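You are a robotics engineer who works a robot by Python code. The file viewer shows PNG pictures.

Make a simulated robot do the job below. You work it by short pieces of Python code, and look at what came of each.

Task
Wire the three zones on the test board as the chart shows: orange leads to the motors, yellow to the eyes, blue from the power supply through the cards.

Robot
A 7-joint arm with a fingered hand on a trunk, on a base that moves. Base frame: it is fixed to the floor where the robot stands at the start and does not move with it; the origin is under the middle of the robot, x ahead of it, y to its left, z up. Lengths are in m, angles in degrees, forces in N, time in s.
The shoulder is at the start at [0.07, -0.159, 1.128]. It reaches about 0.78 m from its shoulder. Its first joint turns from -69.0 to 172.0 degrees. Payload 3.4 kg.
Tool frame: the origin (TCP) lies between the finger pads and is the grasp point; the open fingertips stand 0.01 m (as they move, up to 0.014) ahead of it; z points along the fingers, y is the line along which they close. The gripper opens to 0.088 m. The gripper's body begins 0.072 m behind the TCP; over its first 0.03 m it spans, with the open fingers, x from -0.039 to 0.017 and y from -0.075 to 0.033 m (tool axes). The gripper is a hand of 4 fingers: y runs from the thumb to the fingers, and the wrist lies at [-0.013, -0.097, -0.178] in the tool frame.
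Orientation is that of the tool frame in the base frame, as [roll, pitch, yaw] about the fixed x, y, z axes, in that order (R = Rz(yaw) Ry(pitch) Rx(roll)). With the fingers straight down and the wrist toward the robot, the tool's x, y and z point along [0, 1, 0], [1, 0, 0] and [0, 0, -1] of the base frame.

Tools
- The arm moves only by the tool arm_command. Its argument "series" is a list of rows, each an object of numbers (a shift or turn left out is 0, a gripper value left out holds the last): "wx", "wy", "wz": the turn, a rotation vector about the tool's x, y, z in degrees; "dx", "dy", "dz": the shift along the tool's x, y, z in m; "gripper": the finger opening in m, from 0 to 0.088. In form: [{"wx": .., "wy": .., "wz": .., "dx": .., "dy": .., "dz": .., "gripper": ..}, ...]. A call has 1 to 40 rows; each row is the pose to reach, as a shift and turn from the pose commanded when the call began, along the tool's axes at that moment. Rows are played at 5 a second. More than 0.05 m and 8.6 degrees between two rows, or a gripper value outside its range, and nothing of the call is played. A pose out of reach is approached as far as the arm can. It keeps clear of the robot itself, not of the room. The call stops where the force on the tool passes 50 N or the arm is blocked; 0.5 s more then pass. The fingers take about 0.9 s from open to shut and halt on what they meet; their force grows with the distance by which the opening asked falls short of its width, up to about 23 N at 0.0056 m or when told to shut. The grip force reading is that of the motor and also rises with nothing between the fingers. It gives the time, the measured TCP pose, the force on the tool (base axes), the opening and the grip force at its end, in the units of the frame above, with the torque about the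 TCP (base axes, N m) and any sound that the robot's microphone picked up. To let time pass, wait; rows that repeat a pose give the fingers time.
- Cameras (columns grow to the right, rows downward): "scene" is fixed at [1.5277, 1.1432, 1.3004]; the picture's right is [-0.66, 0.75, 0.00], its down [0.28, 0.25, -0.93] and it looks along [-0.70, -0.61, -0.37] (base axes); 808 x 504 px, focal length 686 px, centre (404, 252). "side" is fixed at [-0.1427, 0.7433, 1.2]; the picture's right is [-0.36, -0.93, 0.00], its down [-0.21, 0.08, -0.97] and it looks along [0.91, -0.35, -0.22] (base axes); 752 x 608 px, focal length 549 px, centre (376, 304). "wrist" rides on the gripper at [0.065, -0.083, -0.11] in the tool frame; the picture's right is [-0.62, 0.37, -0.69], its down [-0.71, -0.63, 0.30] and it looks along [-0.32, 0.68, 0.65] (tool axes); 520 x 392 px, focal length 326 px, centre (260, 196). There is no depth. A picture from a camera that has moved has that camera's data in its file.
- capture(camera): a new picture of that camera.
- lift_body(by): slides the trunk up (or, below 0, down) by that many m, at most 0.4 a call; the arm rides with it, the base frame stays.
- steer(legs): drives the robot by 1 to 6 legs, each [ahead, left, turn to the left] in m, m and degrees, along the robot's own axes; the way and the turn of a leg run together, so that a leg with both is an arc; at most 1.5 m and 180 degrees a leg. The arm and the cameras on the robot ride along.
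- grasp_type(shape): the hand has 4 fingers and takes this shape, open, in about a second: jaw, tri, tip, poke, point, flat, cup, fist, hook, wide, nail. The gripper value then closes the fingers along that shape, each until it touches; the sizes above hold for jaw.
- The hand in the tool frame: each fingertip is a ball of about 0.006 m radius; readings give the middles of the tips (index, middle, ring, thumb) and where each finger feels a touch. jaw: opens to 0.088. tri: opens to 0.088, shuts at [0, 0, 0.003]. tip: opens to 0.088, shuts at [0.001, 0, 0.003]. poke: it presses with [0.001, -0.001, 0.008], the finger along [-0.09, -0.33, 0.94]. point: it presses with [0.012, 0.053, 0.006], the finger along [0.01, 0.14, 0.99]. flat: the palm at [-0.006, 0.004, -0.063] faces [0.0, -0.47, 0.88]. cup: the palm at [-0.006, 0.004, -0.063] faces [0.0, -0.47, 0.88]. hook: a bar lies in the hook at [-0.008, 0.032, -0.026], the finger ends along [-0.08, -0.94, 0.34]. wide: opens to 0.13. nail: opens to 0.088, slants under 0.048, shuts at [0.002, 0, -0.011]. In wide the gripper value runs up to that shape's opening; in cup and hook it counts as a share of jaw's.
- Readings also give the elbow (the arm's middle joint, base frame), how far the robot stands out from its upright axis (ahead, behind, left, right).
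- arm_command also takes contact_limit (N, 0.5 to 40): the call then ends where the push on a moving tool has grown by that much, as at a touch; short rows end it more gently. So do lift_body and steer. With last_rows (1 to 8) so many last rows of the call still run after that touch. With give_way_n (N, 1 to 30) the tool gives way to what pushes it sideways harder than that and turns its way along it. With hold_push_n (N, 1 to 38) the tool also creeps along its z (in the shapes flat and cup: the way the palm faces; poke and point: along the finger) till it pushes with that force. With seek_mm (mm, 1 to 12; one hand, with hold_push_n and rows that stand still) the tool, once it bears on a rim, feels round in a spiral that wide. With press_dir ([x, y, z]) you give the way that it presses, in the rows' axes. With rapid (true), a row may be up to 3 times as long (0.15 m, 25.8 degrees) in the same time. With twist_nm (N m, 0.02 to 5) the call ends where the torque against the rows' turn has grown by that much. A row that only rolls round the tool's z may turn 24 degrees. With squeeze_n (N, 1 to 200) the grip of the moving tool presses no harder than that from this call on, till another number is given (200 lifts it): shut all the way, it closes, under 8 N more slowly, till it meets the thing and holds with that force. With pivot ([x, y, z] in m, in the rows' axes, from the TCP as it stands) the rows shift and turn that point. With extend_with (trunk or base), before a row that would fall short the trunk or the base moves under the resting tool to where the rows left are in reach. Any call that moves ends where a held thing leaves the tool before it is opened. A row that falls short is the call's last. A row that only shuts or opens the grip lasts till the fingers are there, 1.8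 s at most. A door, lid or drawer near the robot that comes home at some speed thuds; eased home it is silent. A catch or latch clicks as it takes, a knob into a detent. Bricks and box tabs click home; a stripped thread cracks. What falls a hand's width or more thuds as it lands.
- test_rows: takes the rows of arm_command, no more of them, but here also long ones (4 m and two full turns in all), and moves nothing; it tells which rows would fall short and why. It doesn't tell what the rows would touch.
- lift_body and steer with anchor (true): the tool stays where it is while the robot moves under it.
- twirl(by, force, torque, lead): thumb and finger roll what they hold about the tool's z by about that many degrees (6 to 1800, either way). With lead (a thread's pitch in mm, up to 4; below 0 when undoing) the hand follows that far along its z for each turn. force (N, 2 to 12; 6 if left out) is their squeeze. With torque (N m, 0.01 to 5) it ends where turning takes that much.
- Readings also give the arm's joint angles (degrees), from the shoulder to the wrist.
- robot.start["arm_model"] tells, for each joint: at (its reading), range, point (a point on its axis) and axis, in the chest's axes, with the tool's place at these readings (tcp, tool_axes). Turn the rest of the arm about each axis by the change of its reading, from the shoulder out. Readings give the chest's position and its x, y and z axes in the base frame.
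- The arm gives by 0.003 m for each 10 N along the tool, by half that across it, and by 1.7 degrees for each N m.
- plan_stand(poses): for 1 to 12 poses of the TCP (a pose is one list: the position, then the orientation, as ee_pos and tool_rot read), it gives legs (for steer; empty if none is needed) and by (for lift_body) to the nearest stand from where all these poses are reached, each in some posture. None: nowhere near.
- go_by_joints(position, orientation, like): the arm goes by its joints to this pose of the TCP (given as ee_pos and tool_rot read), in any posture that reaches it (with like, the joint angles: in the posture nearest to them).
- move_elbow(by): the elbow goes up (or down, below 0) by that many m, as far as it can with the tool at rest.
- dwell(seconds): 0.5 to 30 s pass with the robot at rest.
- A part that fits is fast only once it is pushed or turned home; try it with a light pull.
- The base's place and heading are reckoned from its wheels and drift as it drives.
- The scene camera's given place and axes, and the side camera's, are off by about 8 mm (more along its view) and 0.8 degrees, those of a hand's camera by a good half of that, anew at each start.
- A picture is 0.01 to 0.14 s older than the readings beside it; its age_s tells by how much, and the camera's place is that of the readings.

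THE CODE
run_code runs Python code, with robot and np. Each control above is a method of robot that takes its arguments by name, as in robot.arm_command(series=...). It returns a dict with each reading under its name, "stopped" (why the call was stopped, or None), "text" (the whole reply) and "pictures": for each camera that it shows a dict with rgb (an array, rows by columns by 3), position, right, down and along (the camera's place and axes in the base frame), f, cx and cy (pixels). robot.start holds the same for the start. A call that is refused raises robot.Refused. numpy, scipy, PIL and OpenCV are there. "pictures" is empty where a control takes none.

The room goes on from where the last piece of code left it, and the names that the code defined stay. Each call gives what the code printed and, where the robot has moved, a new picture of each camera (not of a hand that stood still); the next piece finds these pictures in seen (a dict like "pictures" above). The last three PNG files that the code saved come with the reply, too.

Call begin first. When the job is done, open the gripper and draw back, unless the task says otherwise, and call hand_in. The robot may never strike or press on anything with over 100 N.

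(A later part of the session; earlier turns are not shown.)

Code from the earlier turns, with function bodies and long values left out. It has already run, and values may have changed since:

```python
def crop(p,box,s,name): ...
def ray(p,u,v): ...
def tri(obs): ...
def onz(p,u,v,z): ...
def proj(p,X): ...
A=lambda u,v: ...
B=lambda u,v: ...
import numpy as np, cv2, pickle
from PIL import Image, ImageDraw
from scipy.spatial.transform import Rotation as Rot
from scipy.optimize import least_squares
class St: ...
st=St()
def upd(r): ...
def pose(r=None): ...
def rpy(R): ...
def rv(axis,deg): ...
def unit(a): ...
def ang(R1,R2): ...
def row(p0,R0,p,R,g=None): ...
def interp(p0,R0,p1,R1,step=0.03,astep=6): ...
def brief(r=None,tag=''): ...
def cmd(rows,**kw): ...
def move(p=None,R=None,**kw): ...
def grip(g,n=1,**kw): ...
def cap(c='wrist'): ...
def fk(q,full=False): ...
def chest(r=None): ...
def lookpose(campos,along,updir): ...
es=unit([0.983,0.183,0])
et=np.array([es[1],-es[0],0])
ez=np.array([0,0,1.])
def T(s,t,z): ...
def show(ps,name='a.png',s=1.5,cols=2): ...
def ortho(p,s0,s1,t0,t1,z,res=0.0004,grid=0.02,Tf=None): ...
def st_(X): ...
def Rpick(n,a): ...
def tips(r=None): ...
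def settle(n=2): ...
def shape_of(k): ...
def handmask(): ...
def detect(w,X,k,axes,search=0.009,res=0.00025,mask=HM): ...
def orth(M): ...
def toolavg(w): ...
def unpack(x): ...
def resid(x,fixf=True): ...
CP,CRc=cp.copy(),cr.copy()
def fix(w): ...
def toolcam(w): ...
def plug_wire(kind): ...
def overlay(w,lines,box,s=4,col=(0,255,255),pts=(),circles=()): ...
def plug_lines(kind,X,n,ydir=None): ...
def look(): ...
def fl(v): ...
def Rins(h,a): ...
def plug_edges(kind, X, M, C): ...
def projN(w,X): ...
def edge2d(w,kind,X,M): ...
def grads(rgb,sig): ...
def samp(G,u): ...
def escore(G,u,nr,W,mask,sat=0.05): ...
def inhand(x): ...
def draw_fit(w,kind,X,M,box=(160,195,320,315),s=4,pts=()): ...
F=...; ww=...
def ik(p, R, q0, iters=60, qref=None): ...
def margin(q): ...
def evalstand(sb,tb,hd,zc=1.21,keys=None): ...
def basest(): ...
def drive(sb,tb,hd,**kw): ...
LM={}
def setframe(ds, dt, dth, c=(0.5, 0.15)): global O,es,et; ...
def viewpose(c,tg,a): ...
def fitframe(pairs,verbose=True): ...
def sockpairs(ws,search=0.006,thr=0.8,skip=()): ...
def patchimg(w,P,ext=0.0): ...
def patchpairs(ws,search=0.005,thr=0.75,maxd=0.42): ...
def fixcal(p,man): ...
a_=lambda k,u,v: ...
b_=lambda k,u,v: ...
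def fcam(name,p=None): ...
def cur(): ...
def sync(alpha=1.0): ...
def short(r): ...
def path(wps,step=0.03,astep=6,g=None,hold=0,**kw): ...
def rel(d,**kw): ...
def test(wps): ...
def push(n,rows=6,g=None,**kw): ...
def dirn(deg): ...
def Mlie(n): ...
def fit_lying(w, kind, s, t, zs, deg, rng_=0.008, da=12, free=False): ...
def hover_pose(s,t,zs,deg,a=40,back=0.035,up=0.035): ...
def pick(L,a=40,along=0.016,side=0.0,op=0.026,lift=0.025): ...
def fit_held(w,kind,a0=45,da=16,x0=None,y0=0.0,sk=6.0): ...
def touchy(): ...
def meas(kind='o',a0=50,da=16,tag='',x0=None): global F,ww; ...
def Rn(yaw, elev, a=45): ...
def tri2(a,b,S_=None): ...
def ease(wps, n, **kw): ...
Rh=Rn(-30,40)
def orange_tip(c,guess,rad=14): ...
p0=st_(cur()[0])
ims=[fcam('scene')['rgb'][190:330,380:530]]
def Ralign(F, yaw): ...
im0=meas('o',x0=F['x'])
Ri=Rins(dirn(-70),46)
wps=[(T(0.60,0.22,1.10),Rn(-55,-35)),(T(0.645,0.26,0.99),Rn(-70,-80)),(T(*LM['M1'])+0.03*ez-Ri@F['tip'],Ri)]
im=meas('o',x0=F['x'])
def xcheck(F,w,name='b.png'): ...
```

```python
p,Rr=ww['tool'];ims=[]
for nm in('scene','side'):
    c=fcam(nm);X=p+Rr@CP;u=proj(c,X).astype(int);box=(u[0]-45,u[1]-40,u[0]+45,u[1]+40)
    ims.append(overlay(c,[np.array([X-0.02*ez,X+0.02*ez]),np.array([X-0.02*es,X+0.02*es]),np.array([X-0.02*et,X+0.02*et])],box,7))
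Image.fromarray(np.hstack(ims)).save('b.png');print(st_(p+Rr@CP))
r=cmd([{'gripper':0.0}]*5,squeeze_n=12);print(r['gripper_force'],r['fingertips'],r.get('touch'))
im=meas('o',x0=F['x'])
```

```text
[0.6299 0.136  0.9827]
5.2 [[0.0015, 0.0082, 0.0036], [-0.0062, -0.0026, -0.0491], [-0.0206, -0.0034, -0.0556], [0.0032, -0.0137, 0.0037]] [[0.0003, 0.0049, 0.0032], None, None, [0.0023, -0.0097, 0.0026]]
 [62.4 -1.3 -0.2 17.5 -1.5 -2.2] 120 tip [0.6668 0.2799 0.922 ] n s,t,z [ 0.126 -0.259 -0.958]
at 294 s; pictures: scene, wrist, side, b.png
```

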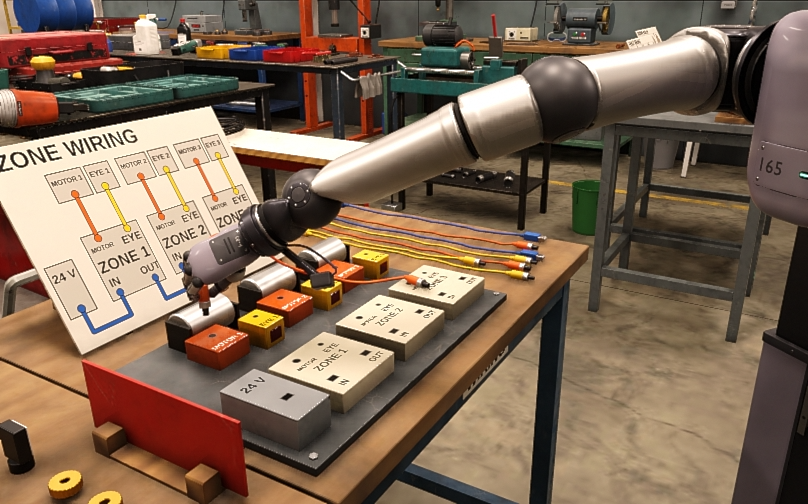

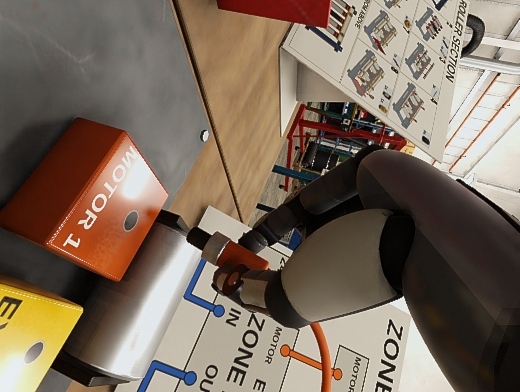

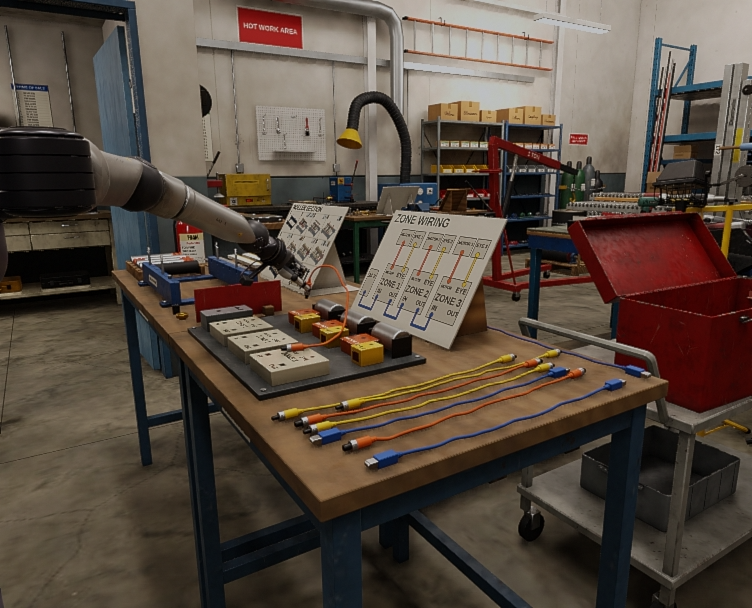

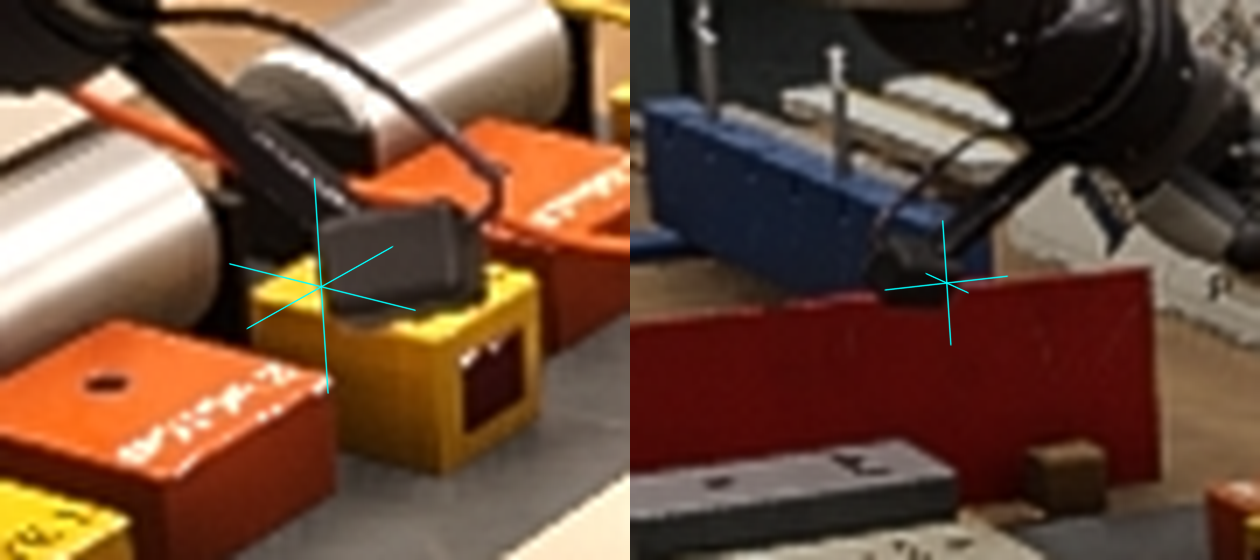

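```python
lib6=r'''
USED=set()
def refine_cam(w,verbose=True):
    pr=patchpairs([w],search=0.007,thr=0.7,maxd=0.33)+[p for p in sockpairs([w],search=0.007,thr=0.75,skip=USED) if np.linalg.norm(T(*p[0])-w['position'])<0.33]
    if not pr:
        print('no landmarks');return w
    X=np.array([T(*p[0]) for p in pr]);uv=projN(w,np.array([T(*p[1]) for p in pr]))
    p0,R0=w['tool']
    def mk(x):
        R=Rot.from_rotvec(x[3:]).as_matrix()@R0;p=p0+x[:3];Rc=R@CRc
        return dict(w,position=p+R@CP,right=Rc[:,0],down=Rc[:,1],along=Rc[:,2],tool=(p,R))
    f=lambda x:np.r_[(projN(mk(x),X)-uv).ravel()/0.4,x[:3]/0.001,x[3:]/0.003]
    o=least_squares(f,np.zeros(6),loss='soft_l1',x_scale=1e-3)
    if verbose: print(' reg',[p[2] for p in pr],'shift',np.round(np.array([es,et,ez])@o.x[:3]*1e3,1),'rms',round(np.sqrt(np.mean(o.fun[:-6]**2))*0.4,2))
    return mk(o.x)
def scene_shift(c,kind,X,M,rng_=3.0):
    P,D,W=plug_edges(kind,X,M,c['position']);u,nr,W=edge2d(c,kind,X,M)
    z=(P-X)@M[:,2];W=W*np.where(z>-0.0085,1,np.where(z>-0.014,0.5,0))
    G=grads(c['rgb'],0.5);g=np.arange(-rng_,rng_+.01,0.125)
    S_=np.array([[escore(G,u+[a,b],nr,W,None) for a in g] for b in g]);S_=S_-0.5*((g[None,:]/1.5)**2+(g[:,None]/1.0)**2)
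    j,i=np.unravel_index(np.argmax(S_),S_.shape);d=(X-c['position'])@c['along']
    return np.array([g[i],g[j]])*d/c['f'],S_[j,i]/W.sum()
def where(kind,sock,use_scene=True,x0=None,a0=52):
    # tip of the held plug relative to the socket, in board axes
    global F,ww
    ww=look();F=fit_held(ww,kind,a0=a0,y0=touchy(),x0=x0)
    w2=refine_cam(ww);p,Rr=w2['tool'];X=p+Rr@F['X'];M=Rr@F['M'];tip=p+Rr@F['tip'];Sx=T(*LM[sock]);Bm=np.array([es,et,ez])
    d1=Bm@(tip-Sx);ims=[draw_fit(w2,kind,X,M,(130,190,290,310),4,pts=[Sx])];d2=d1
    if use_scene:
        c=fcam('scene');sh,q=scene_shift(c,kind,X,M)
        v=unit(tip-w2['position']);Cv=0.0003**2*np.eye(3)+0.0012**2*np.outer(v,v)
        H=np.array([c['right'],c['down']]);K=Cv@H.T@np.linalg.inv(H@Cv@H.T+np.diag([0.0004,0.0008])**2);dx=K@sh
        d2=Bm@(tip+dx-Sx);u=proj(c,X).astype(int)
        ims.append(draw_fit(c,kind,X+sh@H,M,(u[0]-20,u[1]-20,u[0]+20,u[1]+20),12,pts=[Sx]))
        print(' scene shift',np.round(sh*1e3,1),'q',round(q,2))
    n=Bm@M[:,2]
    print(' fit',np.round(F['x'],1),round(F['score']),'| tip-socket mm',np.round(d1*1e3,1),'->',np.round(d2*1e3,1),'| lean s,t',np.round(np.degrees(n[:2]),1),'| cam z',round(w2['position'][2],3))
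    st.im=np.hstack(ims);st.d1=d1;st.d=d2;st.n=n
    return d2
def goto_tip(sock,h,R=None,d=None,off=(0,0),**kw):
    # move so that the tip stands h over the socket; d is its last measured offset
    d=st.d if d is None else d
    p,Rc=cur();tip=p+Rc@F['tip'];R=Rc if R is None else R
    tip2=tip+(off[0]-d[0])*es+(off[1]-d[1])*et+(h-d[2])*ez
    kw.setdefault('step',0.006);kw.setdefault('astep',3);kw.setdefault('hold',3)
    r=move(tip2-R@F['tip'],R,**kw);st.d=np.array([off[0],off[1],h]);return r
'''
open('lib6.py','w').write(lib6);exec(lib6)
d=where('o','M1',x0=F['x']);ims=[st.im]
goto_tip('M1',0.009,Rins(dirn(-70),58));brief()
d=where('o','M1',x0=F['x']);ims.append(st.im)
Image.fromarray(np.vstack(ims)).save('a.png')
```

```text
reg ['M1', 'E1'] shift [-0.8 -2.8  1. ] rms 0.18
 scene shift [-2.7  0.2] q 1.54
 fit [62.8 -0.7 -0.3 17.6 -1.5 -2.1] 120 | tip-socket mm [ 3.9 -2.7 32.7] -> [ 4.6 -0.3 31.8] | lean s,t [  6.8 -15.4] | cam z 0.984
 p [1.1314, 0.4858, 0.9271] [-180.0, 58.1, 83.7] F [-0.2, 0.1, -0.3] w 0.0088 5.0 q [79, -18, -70, 50, 108, 0, -94]  {'mean force': [-0.03, -0.24, -0.4], 'touch': [[0.0026, 0.0057, 0.0027], None, None, [0.0013, -0.0104, 0.0023]]}
 reg ['M1', 'E1'] shift [-0.5 -0.8  0.2] rms 0.11
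 scene shift [-1.8 -0.5] q 1.12
 fit [62.8  3.4  0.1 17.7 -1.3 -2.5] 99 | tip-socket mm [-2.6 -1.5  7.8] -> [-2.2  0.2  7.5] | lean s,t [-1.6 -5.6] | cam z 0.932
at 296 s; pictures: scene, wrist, side, a.png
```

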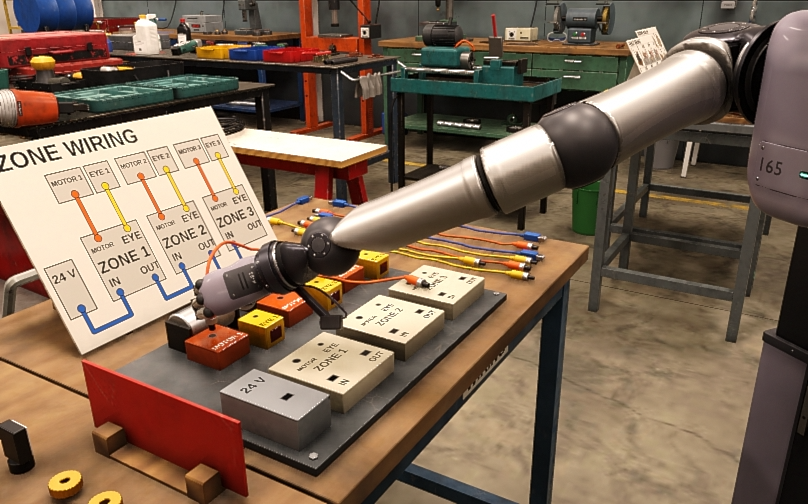

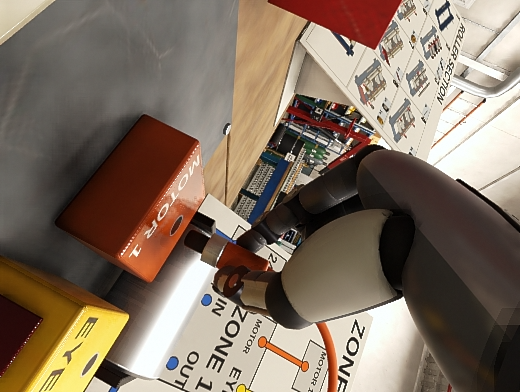

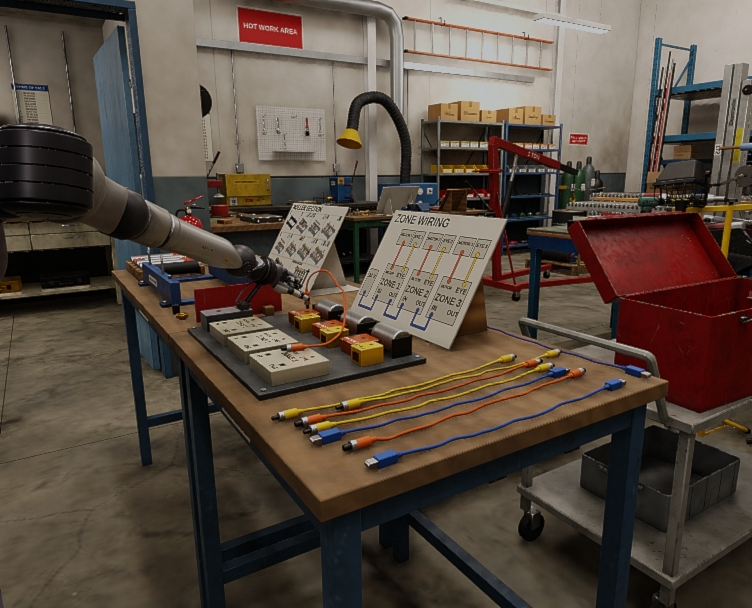

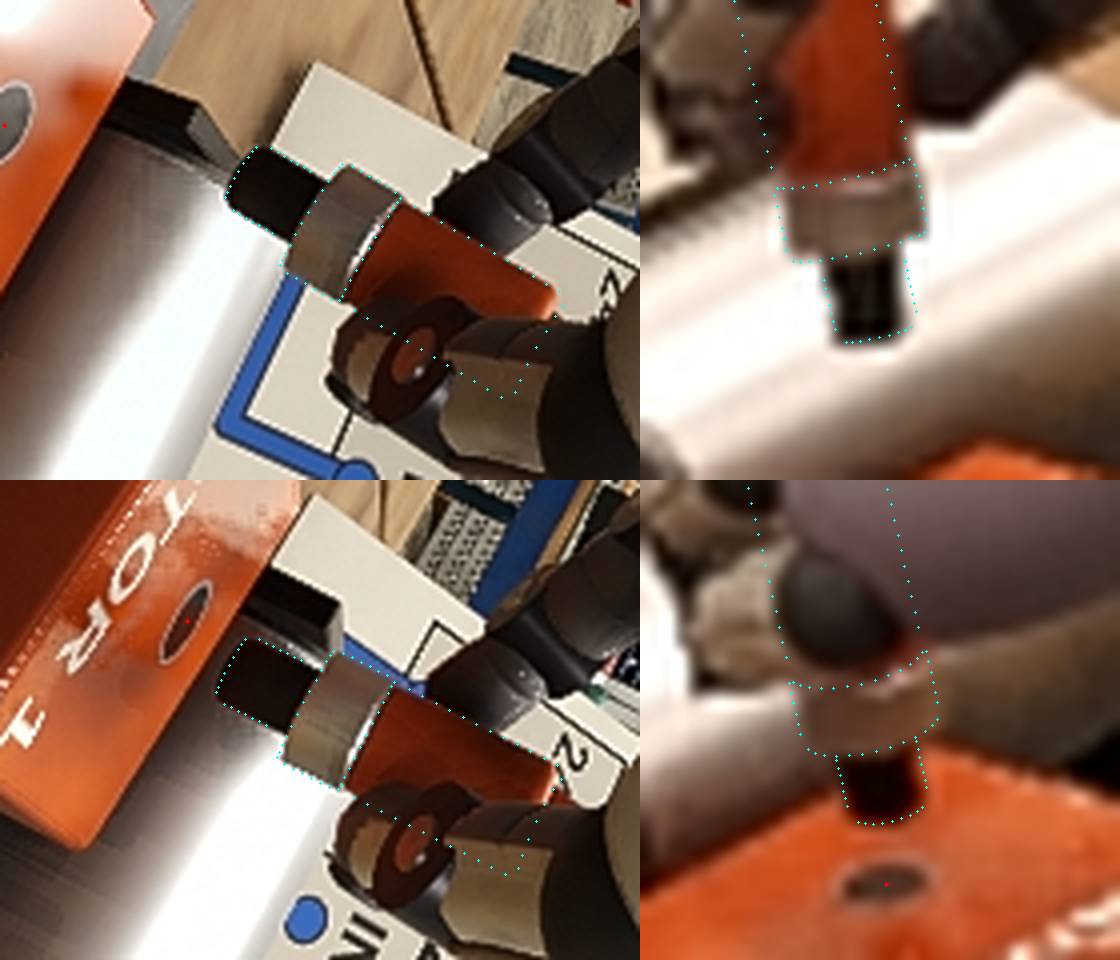

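```python
goto_tip('M1',0.004)
d=where('o','M1',x0=F['x']);ims=[st.im]
goto_tip('M1',0.002)
z0=cur()[0][2]
r=rel([0,0,-0.012],step=0.001,contact_limit=3);brief();print('went',pose()[0][2]-z0)
d=where('o','M1',x0=F['x'],use_scene=True);ims.append(st.im)
Image.fromarray(np.vstack(ims)).save('a.png')
```

```text
reg ['M1'] shift [ 0.2 -0.   0.1] rms 0.01
 scene shift [-3.2 -1.1] q 1.08
 fit [69.2  6.3  0.2 18.4 -1.  -2.5] 98 | tip-socket mm [ 0.4 -4.3  5.1] -> [ 1.  -1.4  4.6] | lean s,t [ -2.2 -12.4] | cam z 0.929
 p [1.1313, 0.4854, 0.9181] [180.0, 58.2, 83.8] F [0.8, 0.3, 2.2] w 0.0091 7.4 q [80, -16, -65, 48, 106, 2, -96] STOP:stopped in row 7: the force on the tool changed by as much as was asked; the commanded pose now lies on the row's line, as far along as the tool got {'touch': [[0.0007, 0.0049, 0.003], None, None, [0.0013, -0.0095, 0.0024]], 'stopped in row 7': "the force on the tool changed by as much as was asked; the commanded pose now lies on the row's line, as far along as the tool got"}
went -0.004497186289936561
no landmarks
 scene shift [-1.3 -0.8] q 1.15
 fit [62.8  4.1 -0.6 16.8 -1.9 -2.2] 100 | tip-socket mm [-2.8  0.2 -0.8] -> [-2.5  1.4 -0.9] | lean s,t [-2.3 -5.7] | cam z 0.923
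at 300 s; pictures: scene, wrist, side, a.png
```

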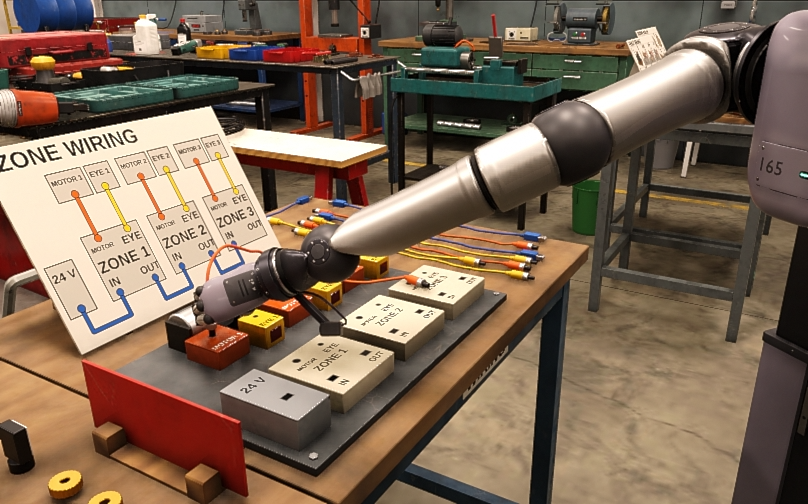

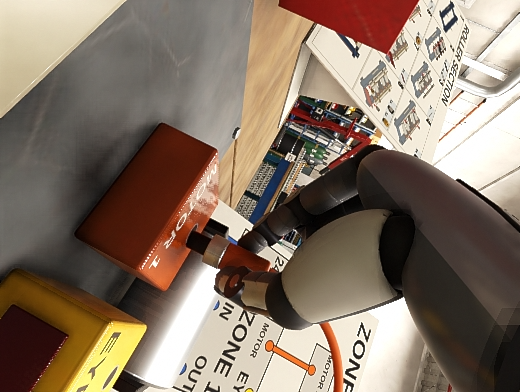

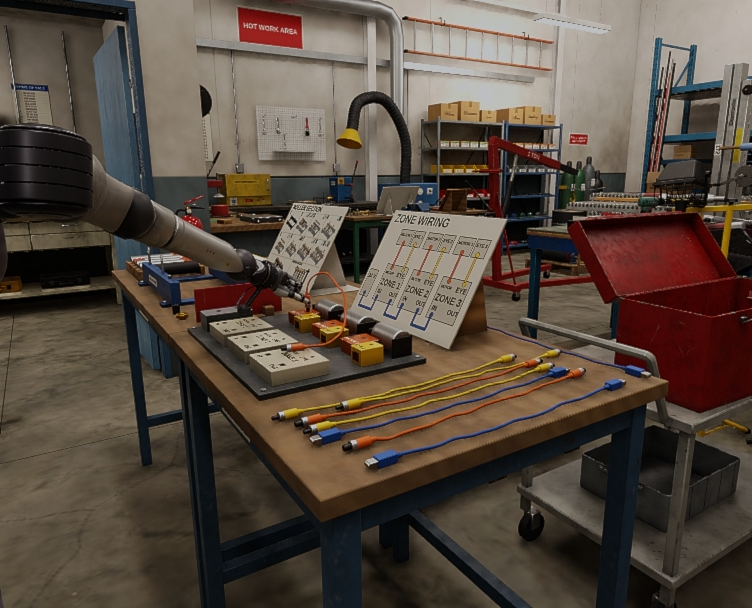

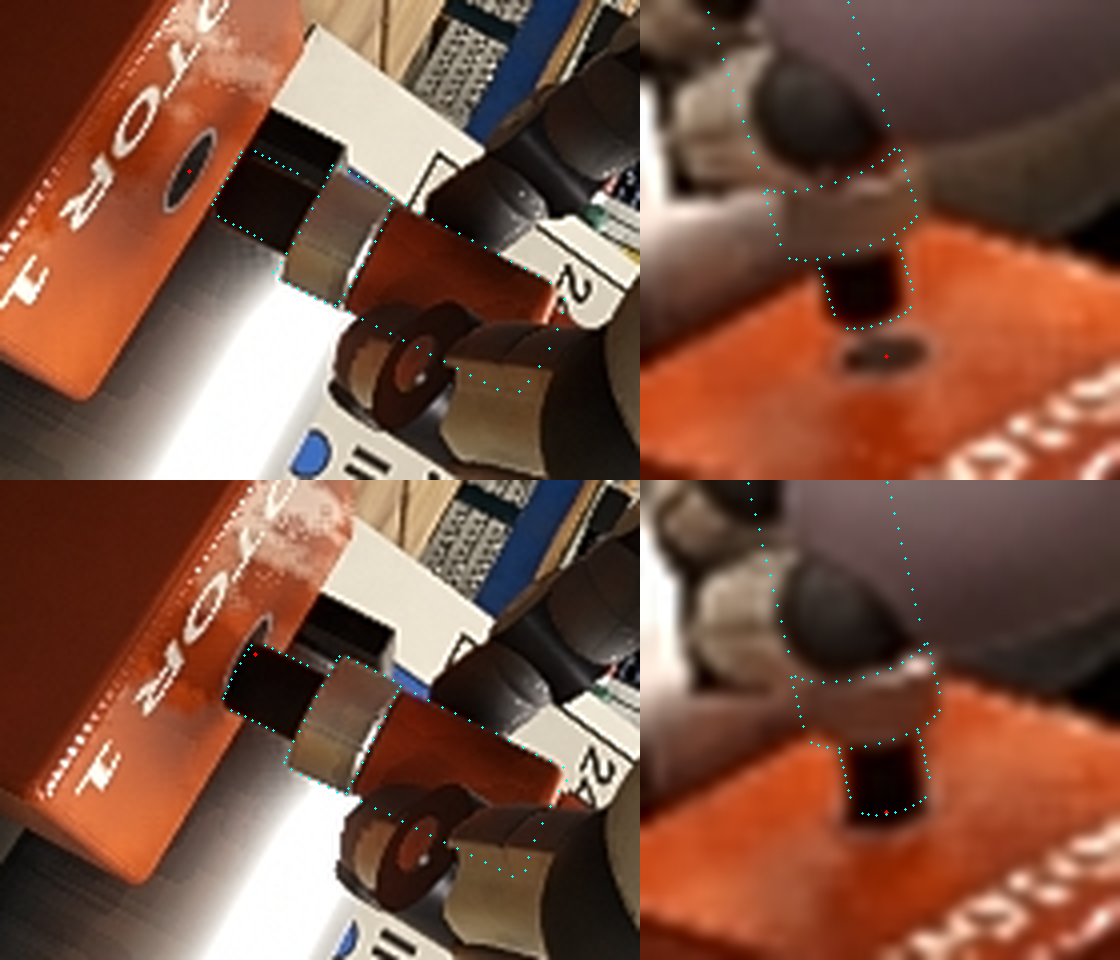

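```python
st.d=np.array([-0.0025,0.0012,0.0])
goto_tip('M1',0.003,off=(-0.0025,0.0012),hold=0)
goto_tip('M1',0.002)
d=where('o','M1',x0=F['x']);ims=[st.im]
z0=cur()[0][2]
r=rel([0,0,-0.012],step=0.001,contact_limit=3);brief();print('went',pose()[0][2]-z0)
d=where('o','M1',x0=F['x'],use_scene=True);ims.append(st.im)
Image.fromarray(np.vstack(ims)).save('a.png')
```

```text
reg ['bM1'] shift [0.1 0.1 0.5] rms 0.02
 scene shift [-0.8  0.2] q 1.12
 fit [63.2  0.6 -0.9 17.2 -1.5 -2.3] 98 | tip-socket mm [ 0.8 -1.5  2.1] -> [ 1.  -0.8  1.9] | lean s,t [ 1.2 -5. ] | cam z 0.926
 p [1.1319, 0.4865, 0.9173] [179.9, 58.2, 83.7] F [0.0, -0.1, 1.6] w 0.0097 9.0 q [82, -15, -58, 47, 100, 6, -96] STOP:stopped in row 9: the force on the tool changed by as much as was asked; the commanded pose now lies on the row's line, as far along as the tool got {'touch': [[0.0011, 0.0052, 0.0032], None, None, [0.001, -0.0092, 0.0022]], 'stopped in row 9': "the force on the tool changed by as much as was asked; the commanded pose now lies on the row's line, as far along as the tool got"}
went -0.0032635000000000858
no landmarks
 scene shift [3.9 1. ] q 1.02
 fit [50.8 -3.8  0.3 15.2 -1.8 -2. ] 90 | tip-socket mm [ 1.2  6.2 -1.2] -> [ 0.4  2.6 -0.7] | lean s,t [1.1 8.2] | cam z 0.92
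at 304 s; pictures: scene, wrist, side, a.png
```

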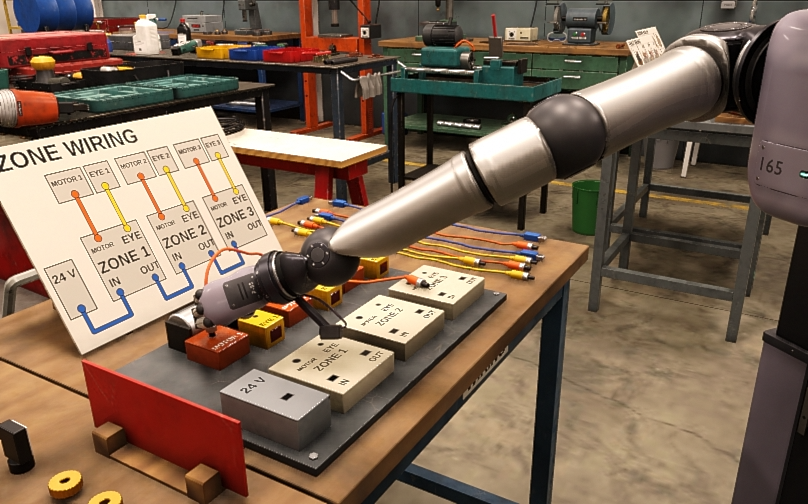

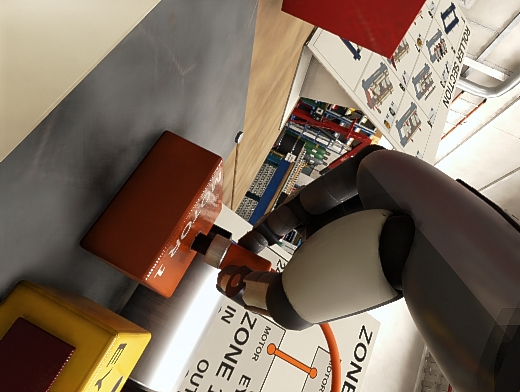

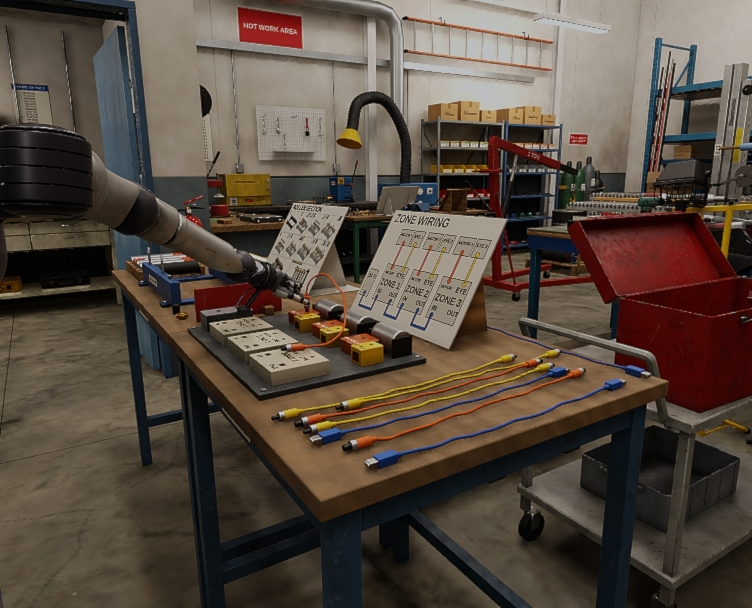

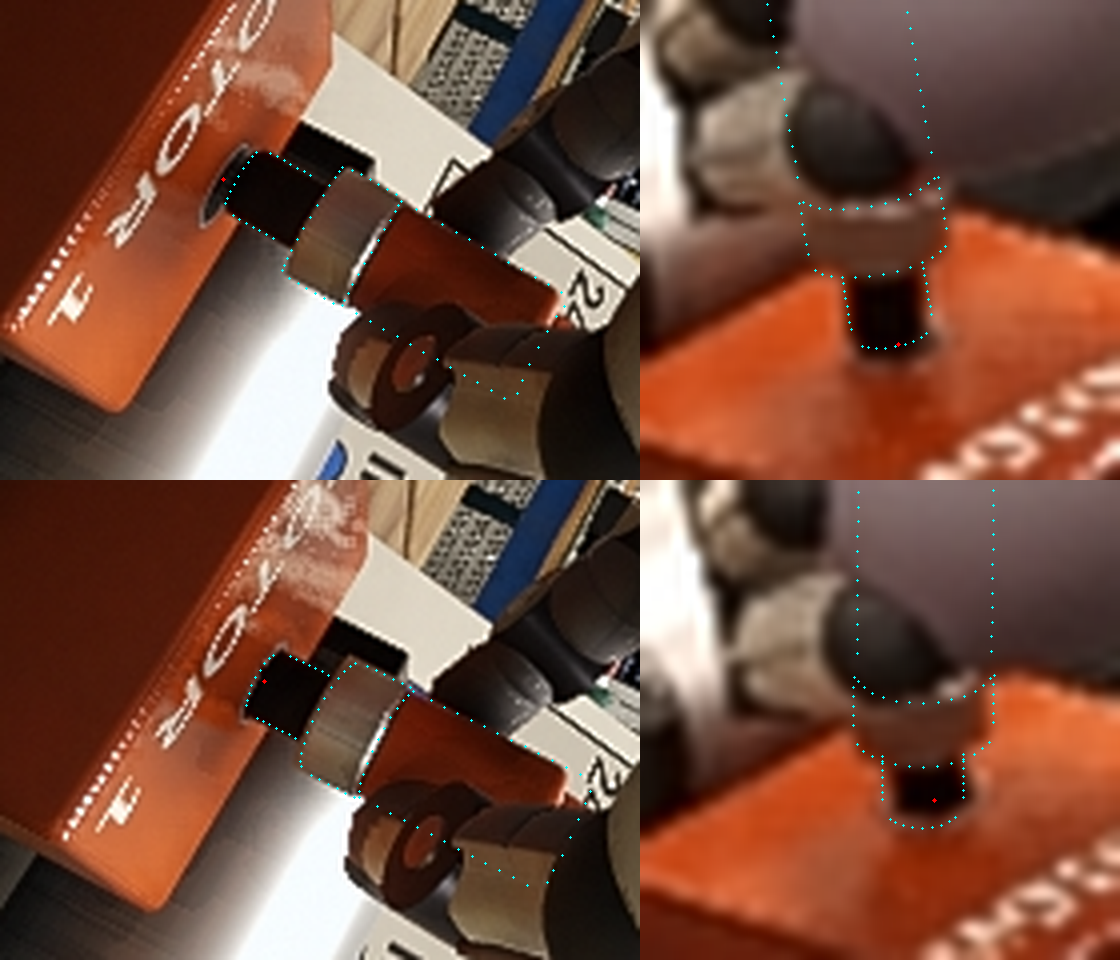

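```python
def zoomw(w,box=(150,195,310,315),s=4): return overlay(w,[],box,s)
ims=[]
for n in(4,7):
    r=push(n,8,squeeze_n=20);brief();w=look();ims.append(zoomw(w));print(st_(w['tool'][0]))
show(ims,s=1)
```

```text
p [1.134, 0.4881, 0.9164] [179.9, 58.3, 83.7] F [0.1, -0.2, 3.8] w 0.0076 20.1 q [82, -14, -57, 46, 100, 6, -98]  {'mean force': [0.28, -0.08, 2.84], 'touch': [[0.0016, 0.0042, 0.0026], None, None, [0.0003, -0.009, 0.0014]]}
[0.6671 0.2781 0.9157]
 p [1.1337, 0.487, 0.9136] [179.7, 58.3, 83.6] F [-0.5, -0.3, 5.5] w 0.0076 20.3 q [82, -14, -56, 45, 100, 7, -100]  {'mean force': [0.0, -0.02, 4.8], 'touch': [[0.0006, 0.005, 0.0025], None, None, [-0.0002, -0.0098, 0.002]]}
[0.6666 0.2786 0.9138]
at 307 s; pictures: scene, wrist, side, a.png
```

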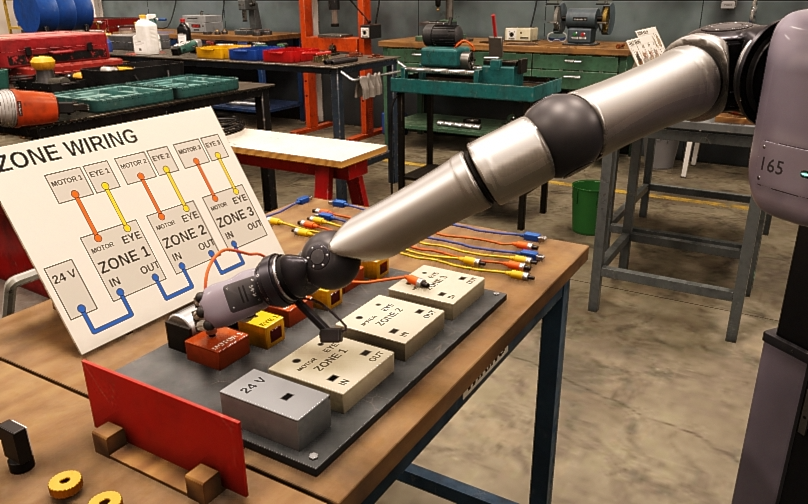

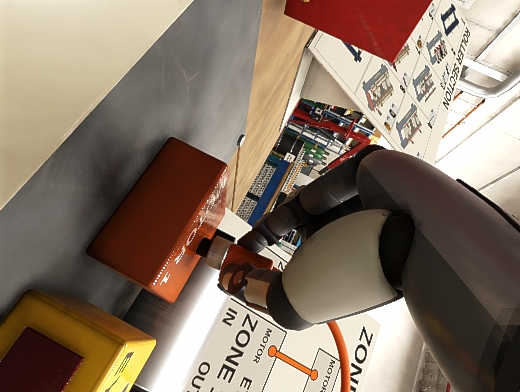

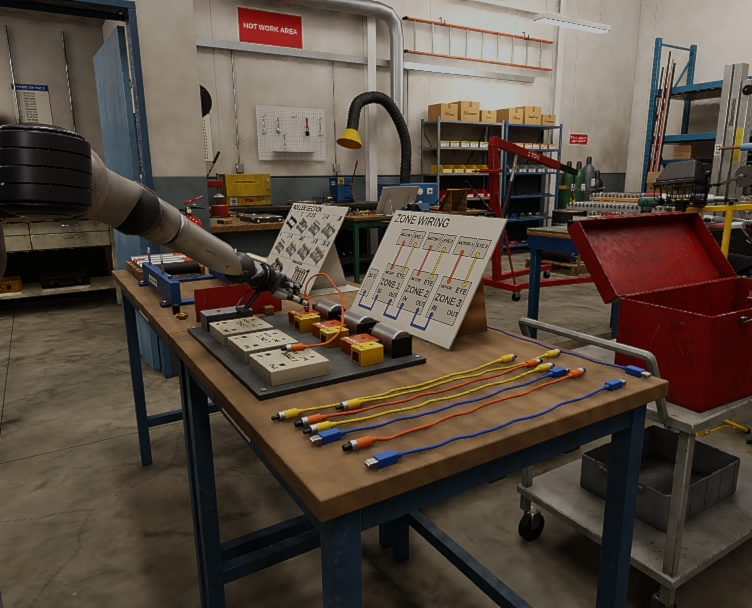

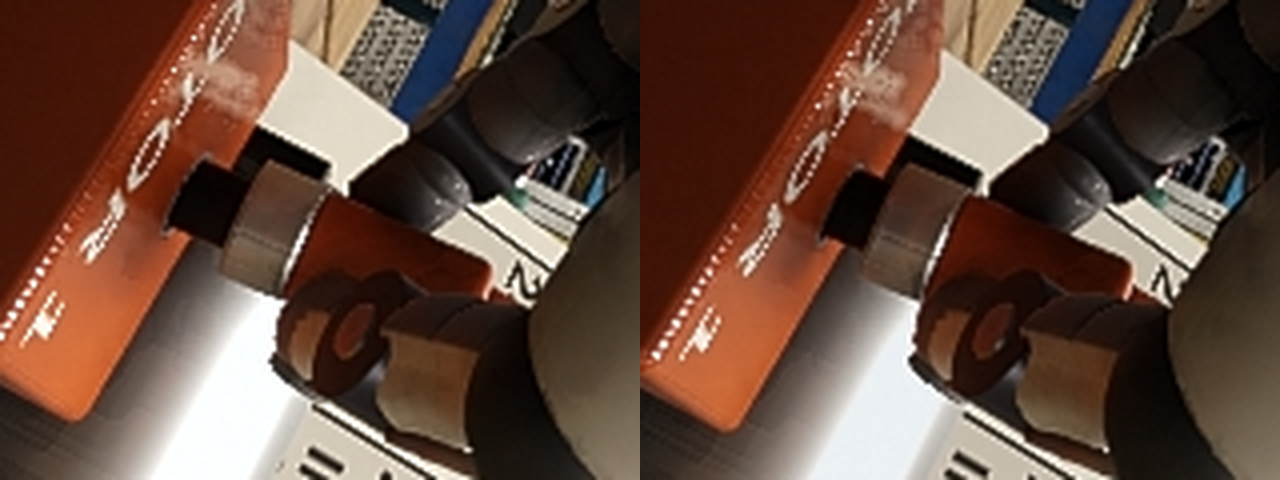

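```python
ims=[]
for n in(9,12):
    r=push(n,10,squeeze_n=25);brief();w=look();ims.append(zoomw(w));print(st_(w['tool'][0]))
show(ims,s=1)
```

```text
p [1.1337, 0.4882, 0.9118] [179.5, 58.5, 83.4] F [-0.5, 0.7, 10.2] w 0.0075 23.0 q [82, -13, -54, 44, 101, 8, -102]  {'mean force': [-0.27, 0.2, 7.83], 'touch': [[0.001, 0.0046, 0.0031], None, None, [0.0001, -0.0094, 0.002]]}
[0.6672 0.2778 0.9119]
 p [1.1343, 0.4884, 0.9106] [179.5, 58.6, 83.3] F [-1.5, 0.4, 12.5] w 0.0075 23.5 q [81, -13, -54, 44, 100, 8, -101]  {'mean force': [-1.06, 0.28, 10.69], 'touch': [[0.0007, 0.0057, 0.0032], None, None, [0.0, -0.0091, 0.0019]]}
[0.6668 0.2782 0.911 ]
at 312 s; pictures: scene, wrist, side, a.png
```

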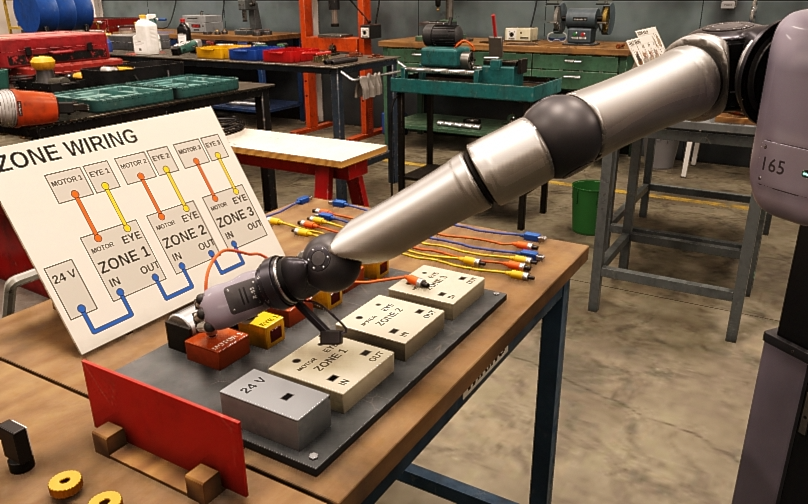

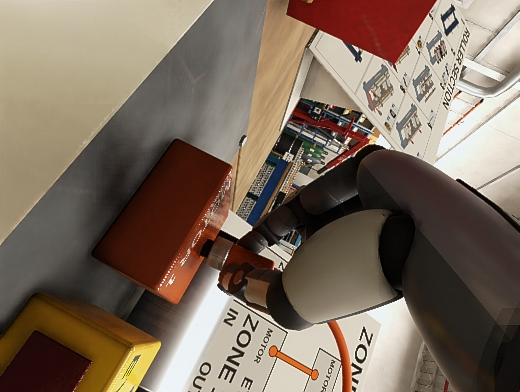

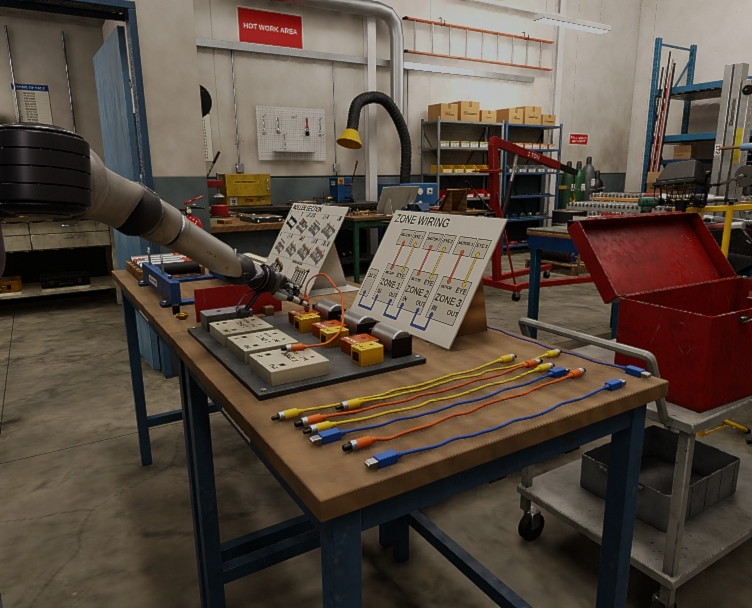

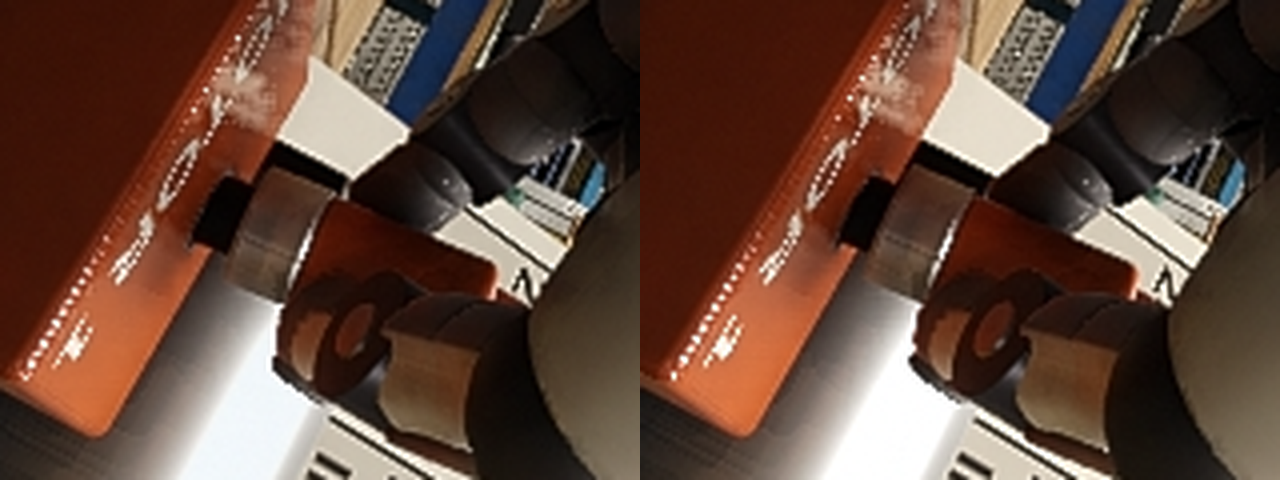

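```python
st.cut=None
def edge2d(w,kind,X,M):
    P,D,W=plug_edges(kind,X,M,w['position']);u=projN(w,P);t=projN(w,P+1e-4*D/np.linalg.norm(D,axis=1)[:,None])-u
    t/=np.linalg.norm(t,axis=1)[:,None]+1e-12
    if st.cut is not None: W=W*((P-X)@M[:,2]<st.cut)
    return u,np.c_[-t[:,1],t[:,0]],W
def seated(kind,sock,cut=0.001,x0=None):
    global ww
    st.cut=cut;ww=look();G=fit_held(ww,kind,a0=55,y0=touchy(),x0=F['x'] if x0 is None else x0);p,Rr=ww['tool'];Bm=np.array([es,et,ez])
    d=Bm@(p+Rr@G['X']-T(*LM[sock]));n=Bm@Rr@G['n']
    print(' fit',np.round(G['x'],1),round(G['score']),'| front-socket mm',np.round(d*1e3,1),'| lean',np.round(np.degrees(n[:2]),1))
    im=draw_fit(toolcam(ww),kind,G['X'],G['M'],(150,195,310,315),4);st.cut=None;st.G=G;st.d=d;st.n=n
    return im
im=seated('o','M1',cut=0.004,x0=[60,3,0,16,-1.5,-2.3]);show([im],s=1);xcheck(st.G,ww)
```

```text
fit [55.8  2.2  0.3 14.3 -1.4 -2.2] 68 | front-socket mm [0.9 1.6 4.1] | lean [-2.8  1.9]
at 312 s; pictures: a.png, b.png
```

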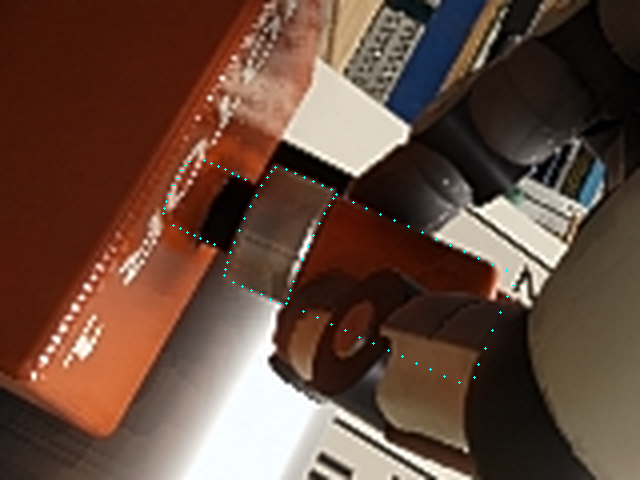

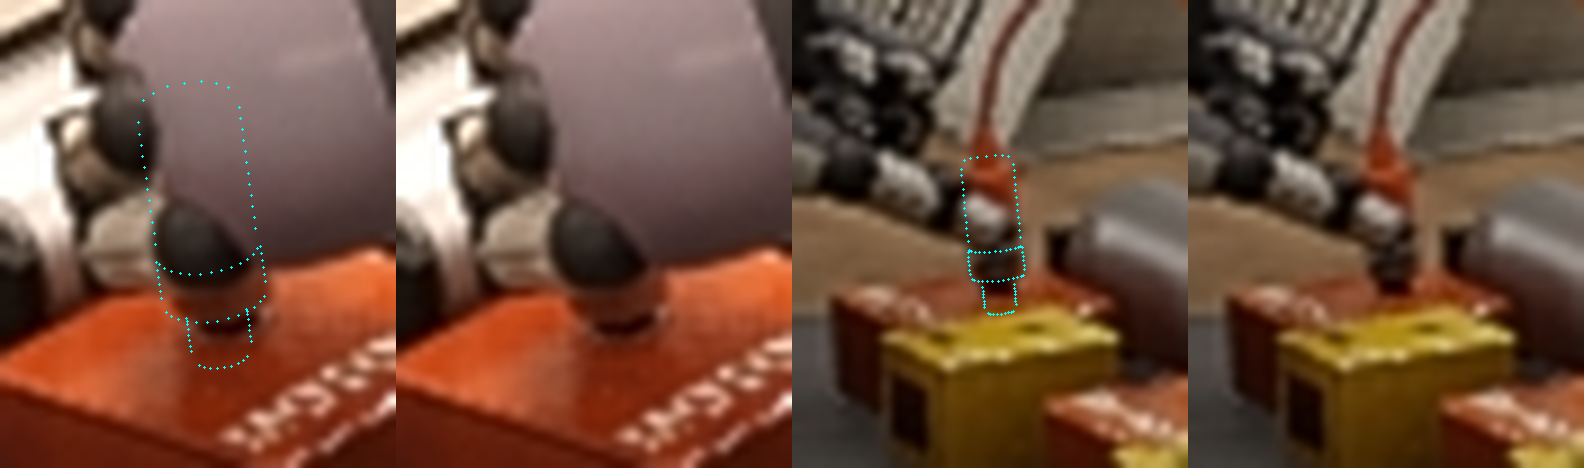

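```python
ims=[]
for n in(16,20):
    r=push(n,10,squeeze_n=40);brief();ims.append(seated('o','M1',cut=0.001,x0=st.G['x']))
    if st.d[2]<0.001: break
show(ims,s=1)
```

```text
p [1.1339, 0.4891, 0.9108] [179.5, 58.8, 83.3] F [-2.5, 0.2, 15.8] w 0.0076 23.3 q [81, -12, -53, 43, 101, 9, -103]  {'mean force': [-2.12, -0.31, 14.71], 'touch': [[0.001, 0.0051, 0.0032], None, None, [0.0013, -0.0084, 0.0015]]}
 fit [63.1  6.4 -0.2 14.6 -1.6 -1.9] 61 | front-socket mm [ 1.5 -0.9  2.8] | lean [-4.3 -6.1]
 p [1.1343, 0.4899, 0.9029] [178.8, 58.8, 82.7] F [-3.3, 0.1, 18.3] w 0.0075 23.1 q [80, -10, -51, 40, 102, 11, -105]  {'mean force': [-2.53, -0.02, 16.2], 'touch': [[0.0006, 0.0056, 0.0026], None, None, [-0.0024, -0.0085, 0.0004]], 'heard': 'snap'}
 fit [59.2  2.9  1.7 10.9 -2.3 -2.3] 48 | front-socket mm [ 1.7  1.2 -1.1] | lean [-2.  -1.2]
at 317 s; pictures: scene, wrist, side, a.png
```

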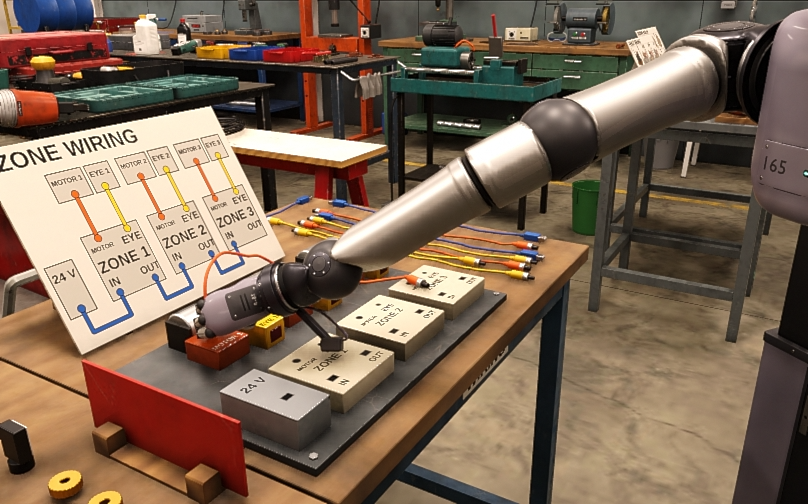

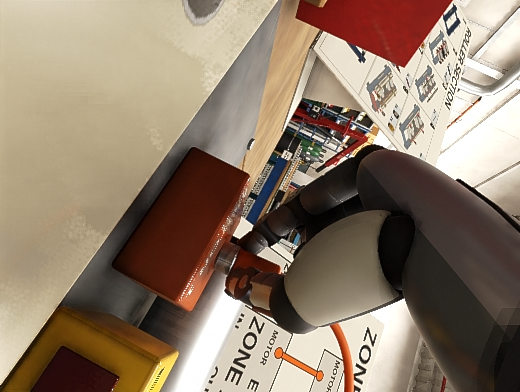

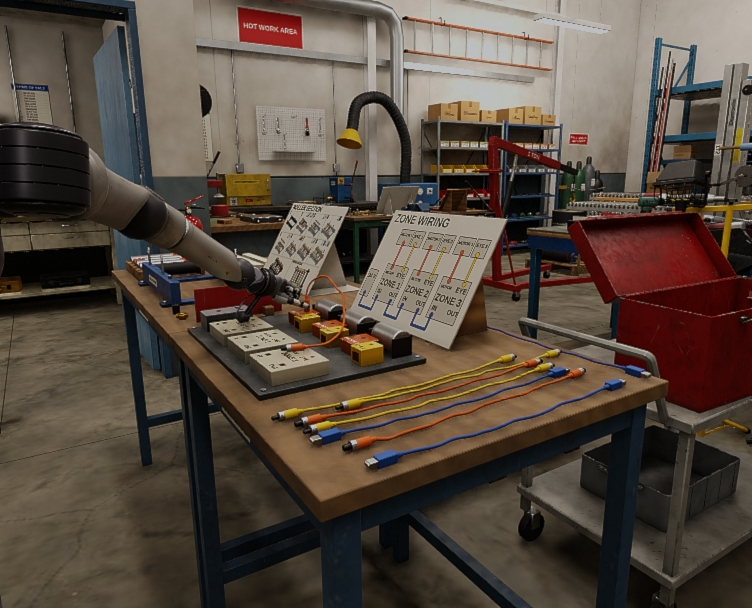

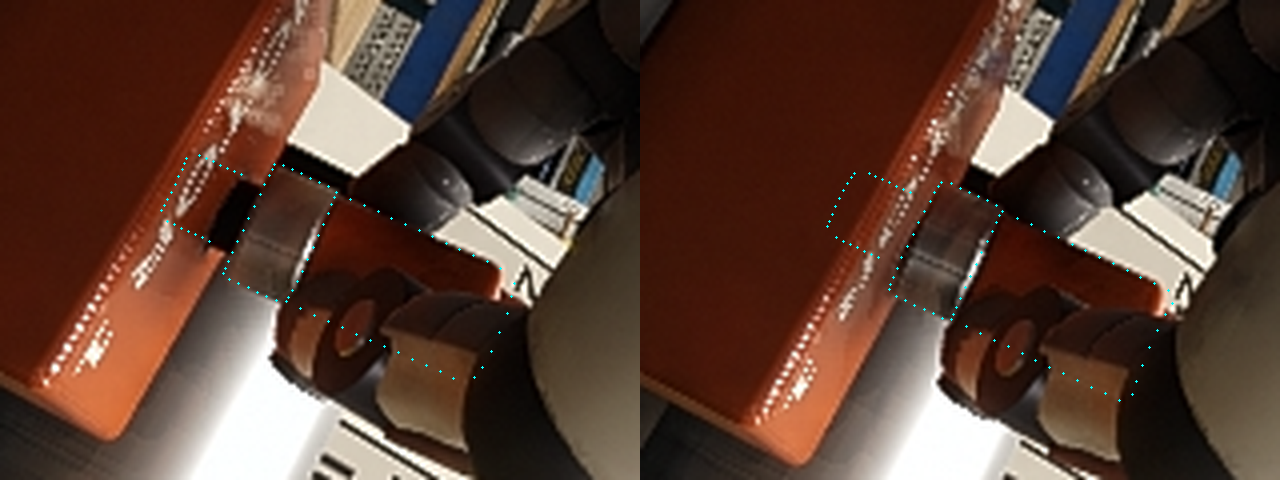

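```python
def up(d,n=3,hold=2,**kw):
    p,R=cur();v=R.T@(ez*d)
    r=cmd([dict(dx=float(v[0]*k/n),dy=float(v[1]*k/n),dz=float(v[2]*k/n)) for k in list(range(1,n+1))+[n]*hold],**kw);sync();return r
for i in range(8):
    r=up(0.002,1,3);fz=r['mean force'][2];print(r['ee_pos'],r['mean force'],r.get('heard'))
    if fz<-2.5: break
im=seated('o','M1',cut=0.0005,x0=[59,3,0,13,-2,-2.3])
show([im],s=1)
```

```text
[1.1333, 0.4918, 0.9019] [-2.08, 0.34, 14.63] None
[1.1334, 0.4918, 0.9024] [-2.37, 1.24, 10.11] None
[1.1338, 0.4899, 0.9038] [-1.27, 2.36, 8.97] None
[1.1348, 0.4897, 0.9032] [-1.7, 2.02, 6.44] None
[1.1349, 0.4896, 0.9037] [-1.58, 1.74, 3.78] None
[1.1347, 0.4895, 0.9042] [-1.77, 2.21, 0.7] None
[1.1348, 0.4894, 0.9045] [-1.58, 1.84, -1.2] None
[1.1321, 0.4884, 0.9052] [-1.11, 2.58, -3.87] None
 fit [65.1  5.7  1.1 12.7 -2.9 -2.9] 46 | front-socket mm [-0.7 -0.4 -0.7] | lean [-3.  -8.8]
at 324 s; pictures: scene, wrist, side, a.png
```

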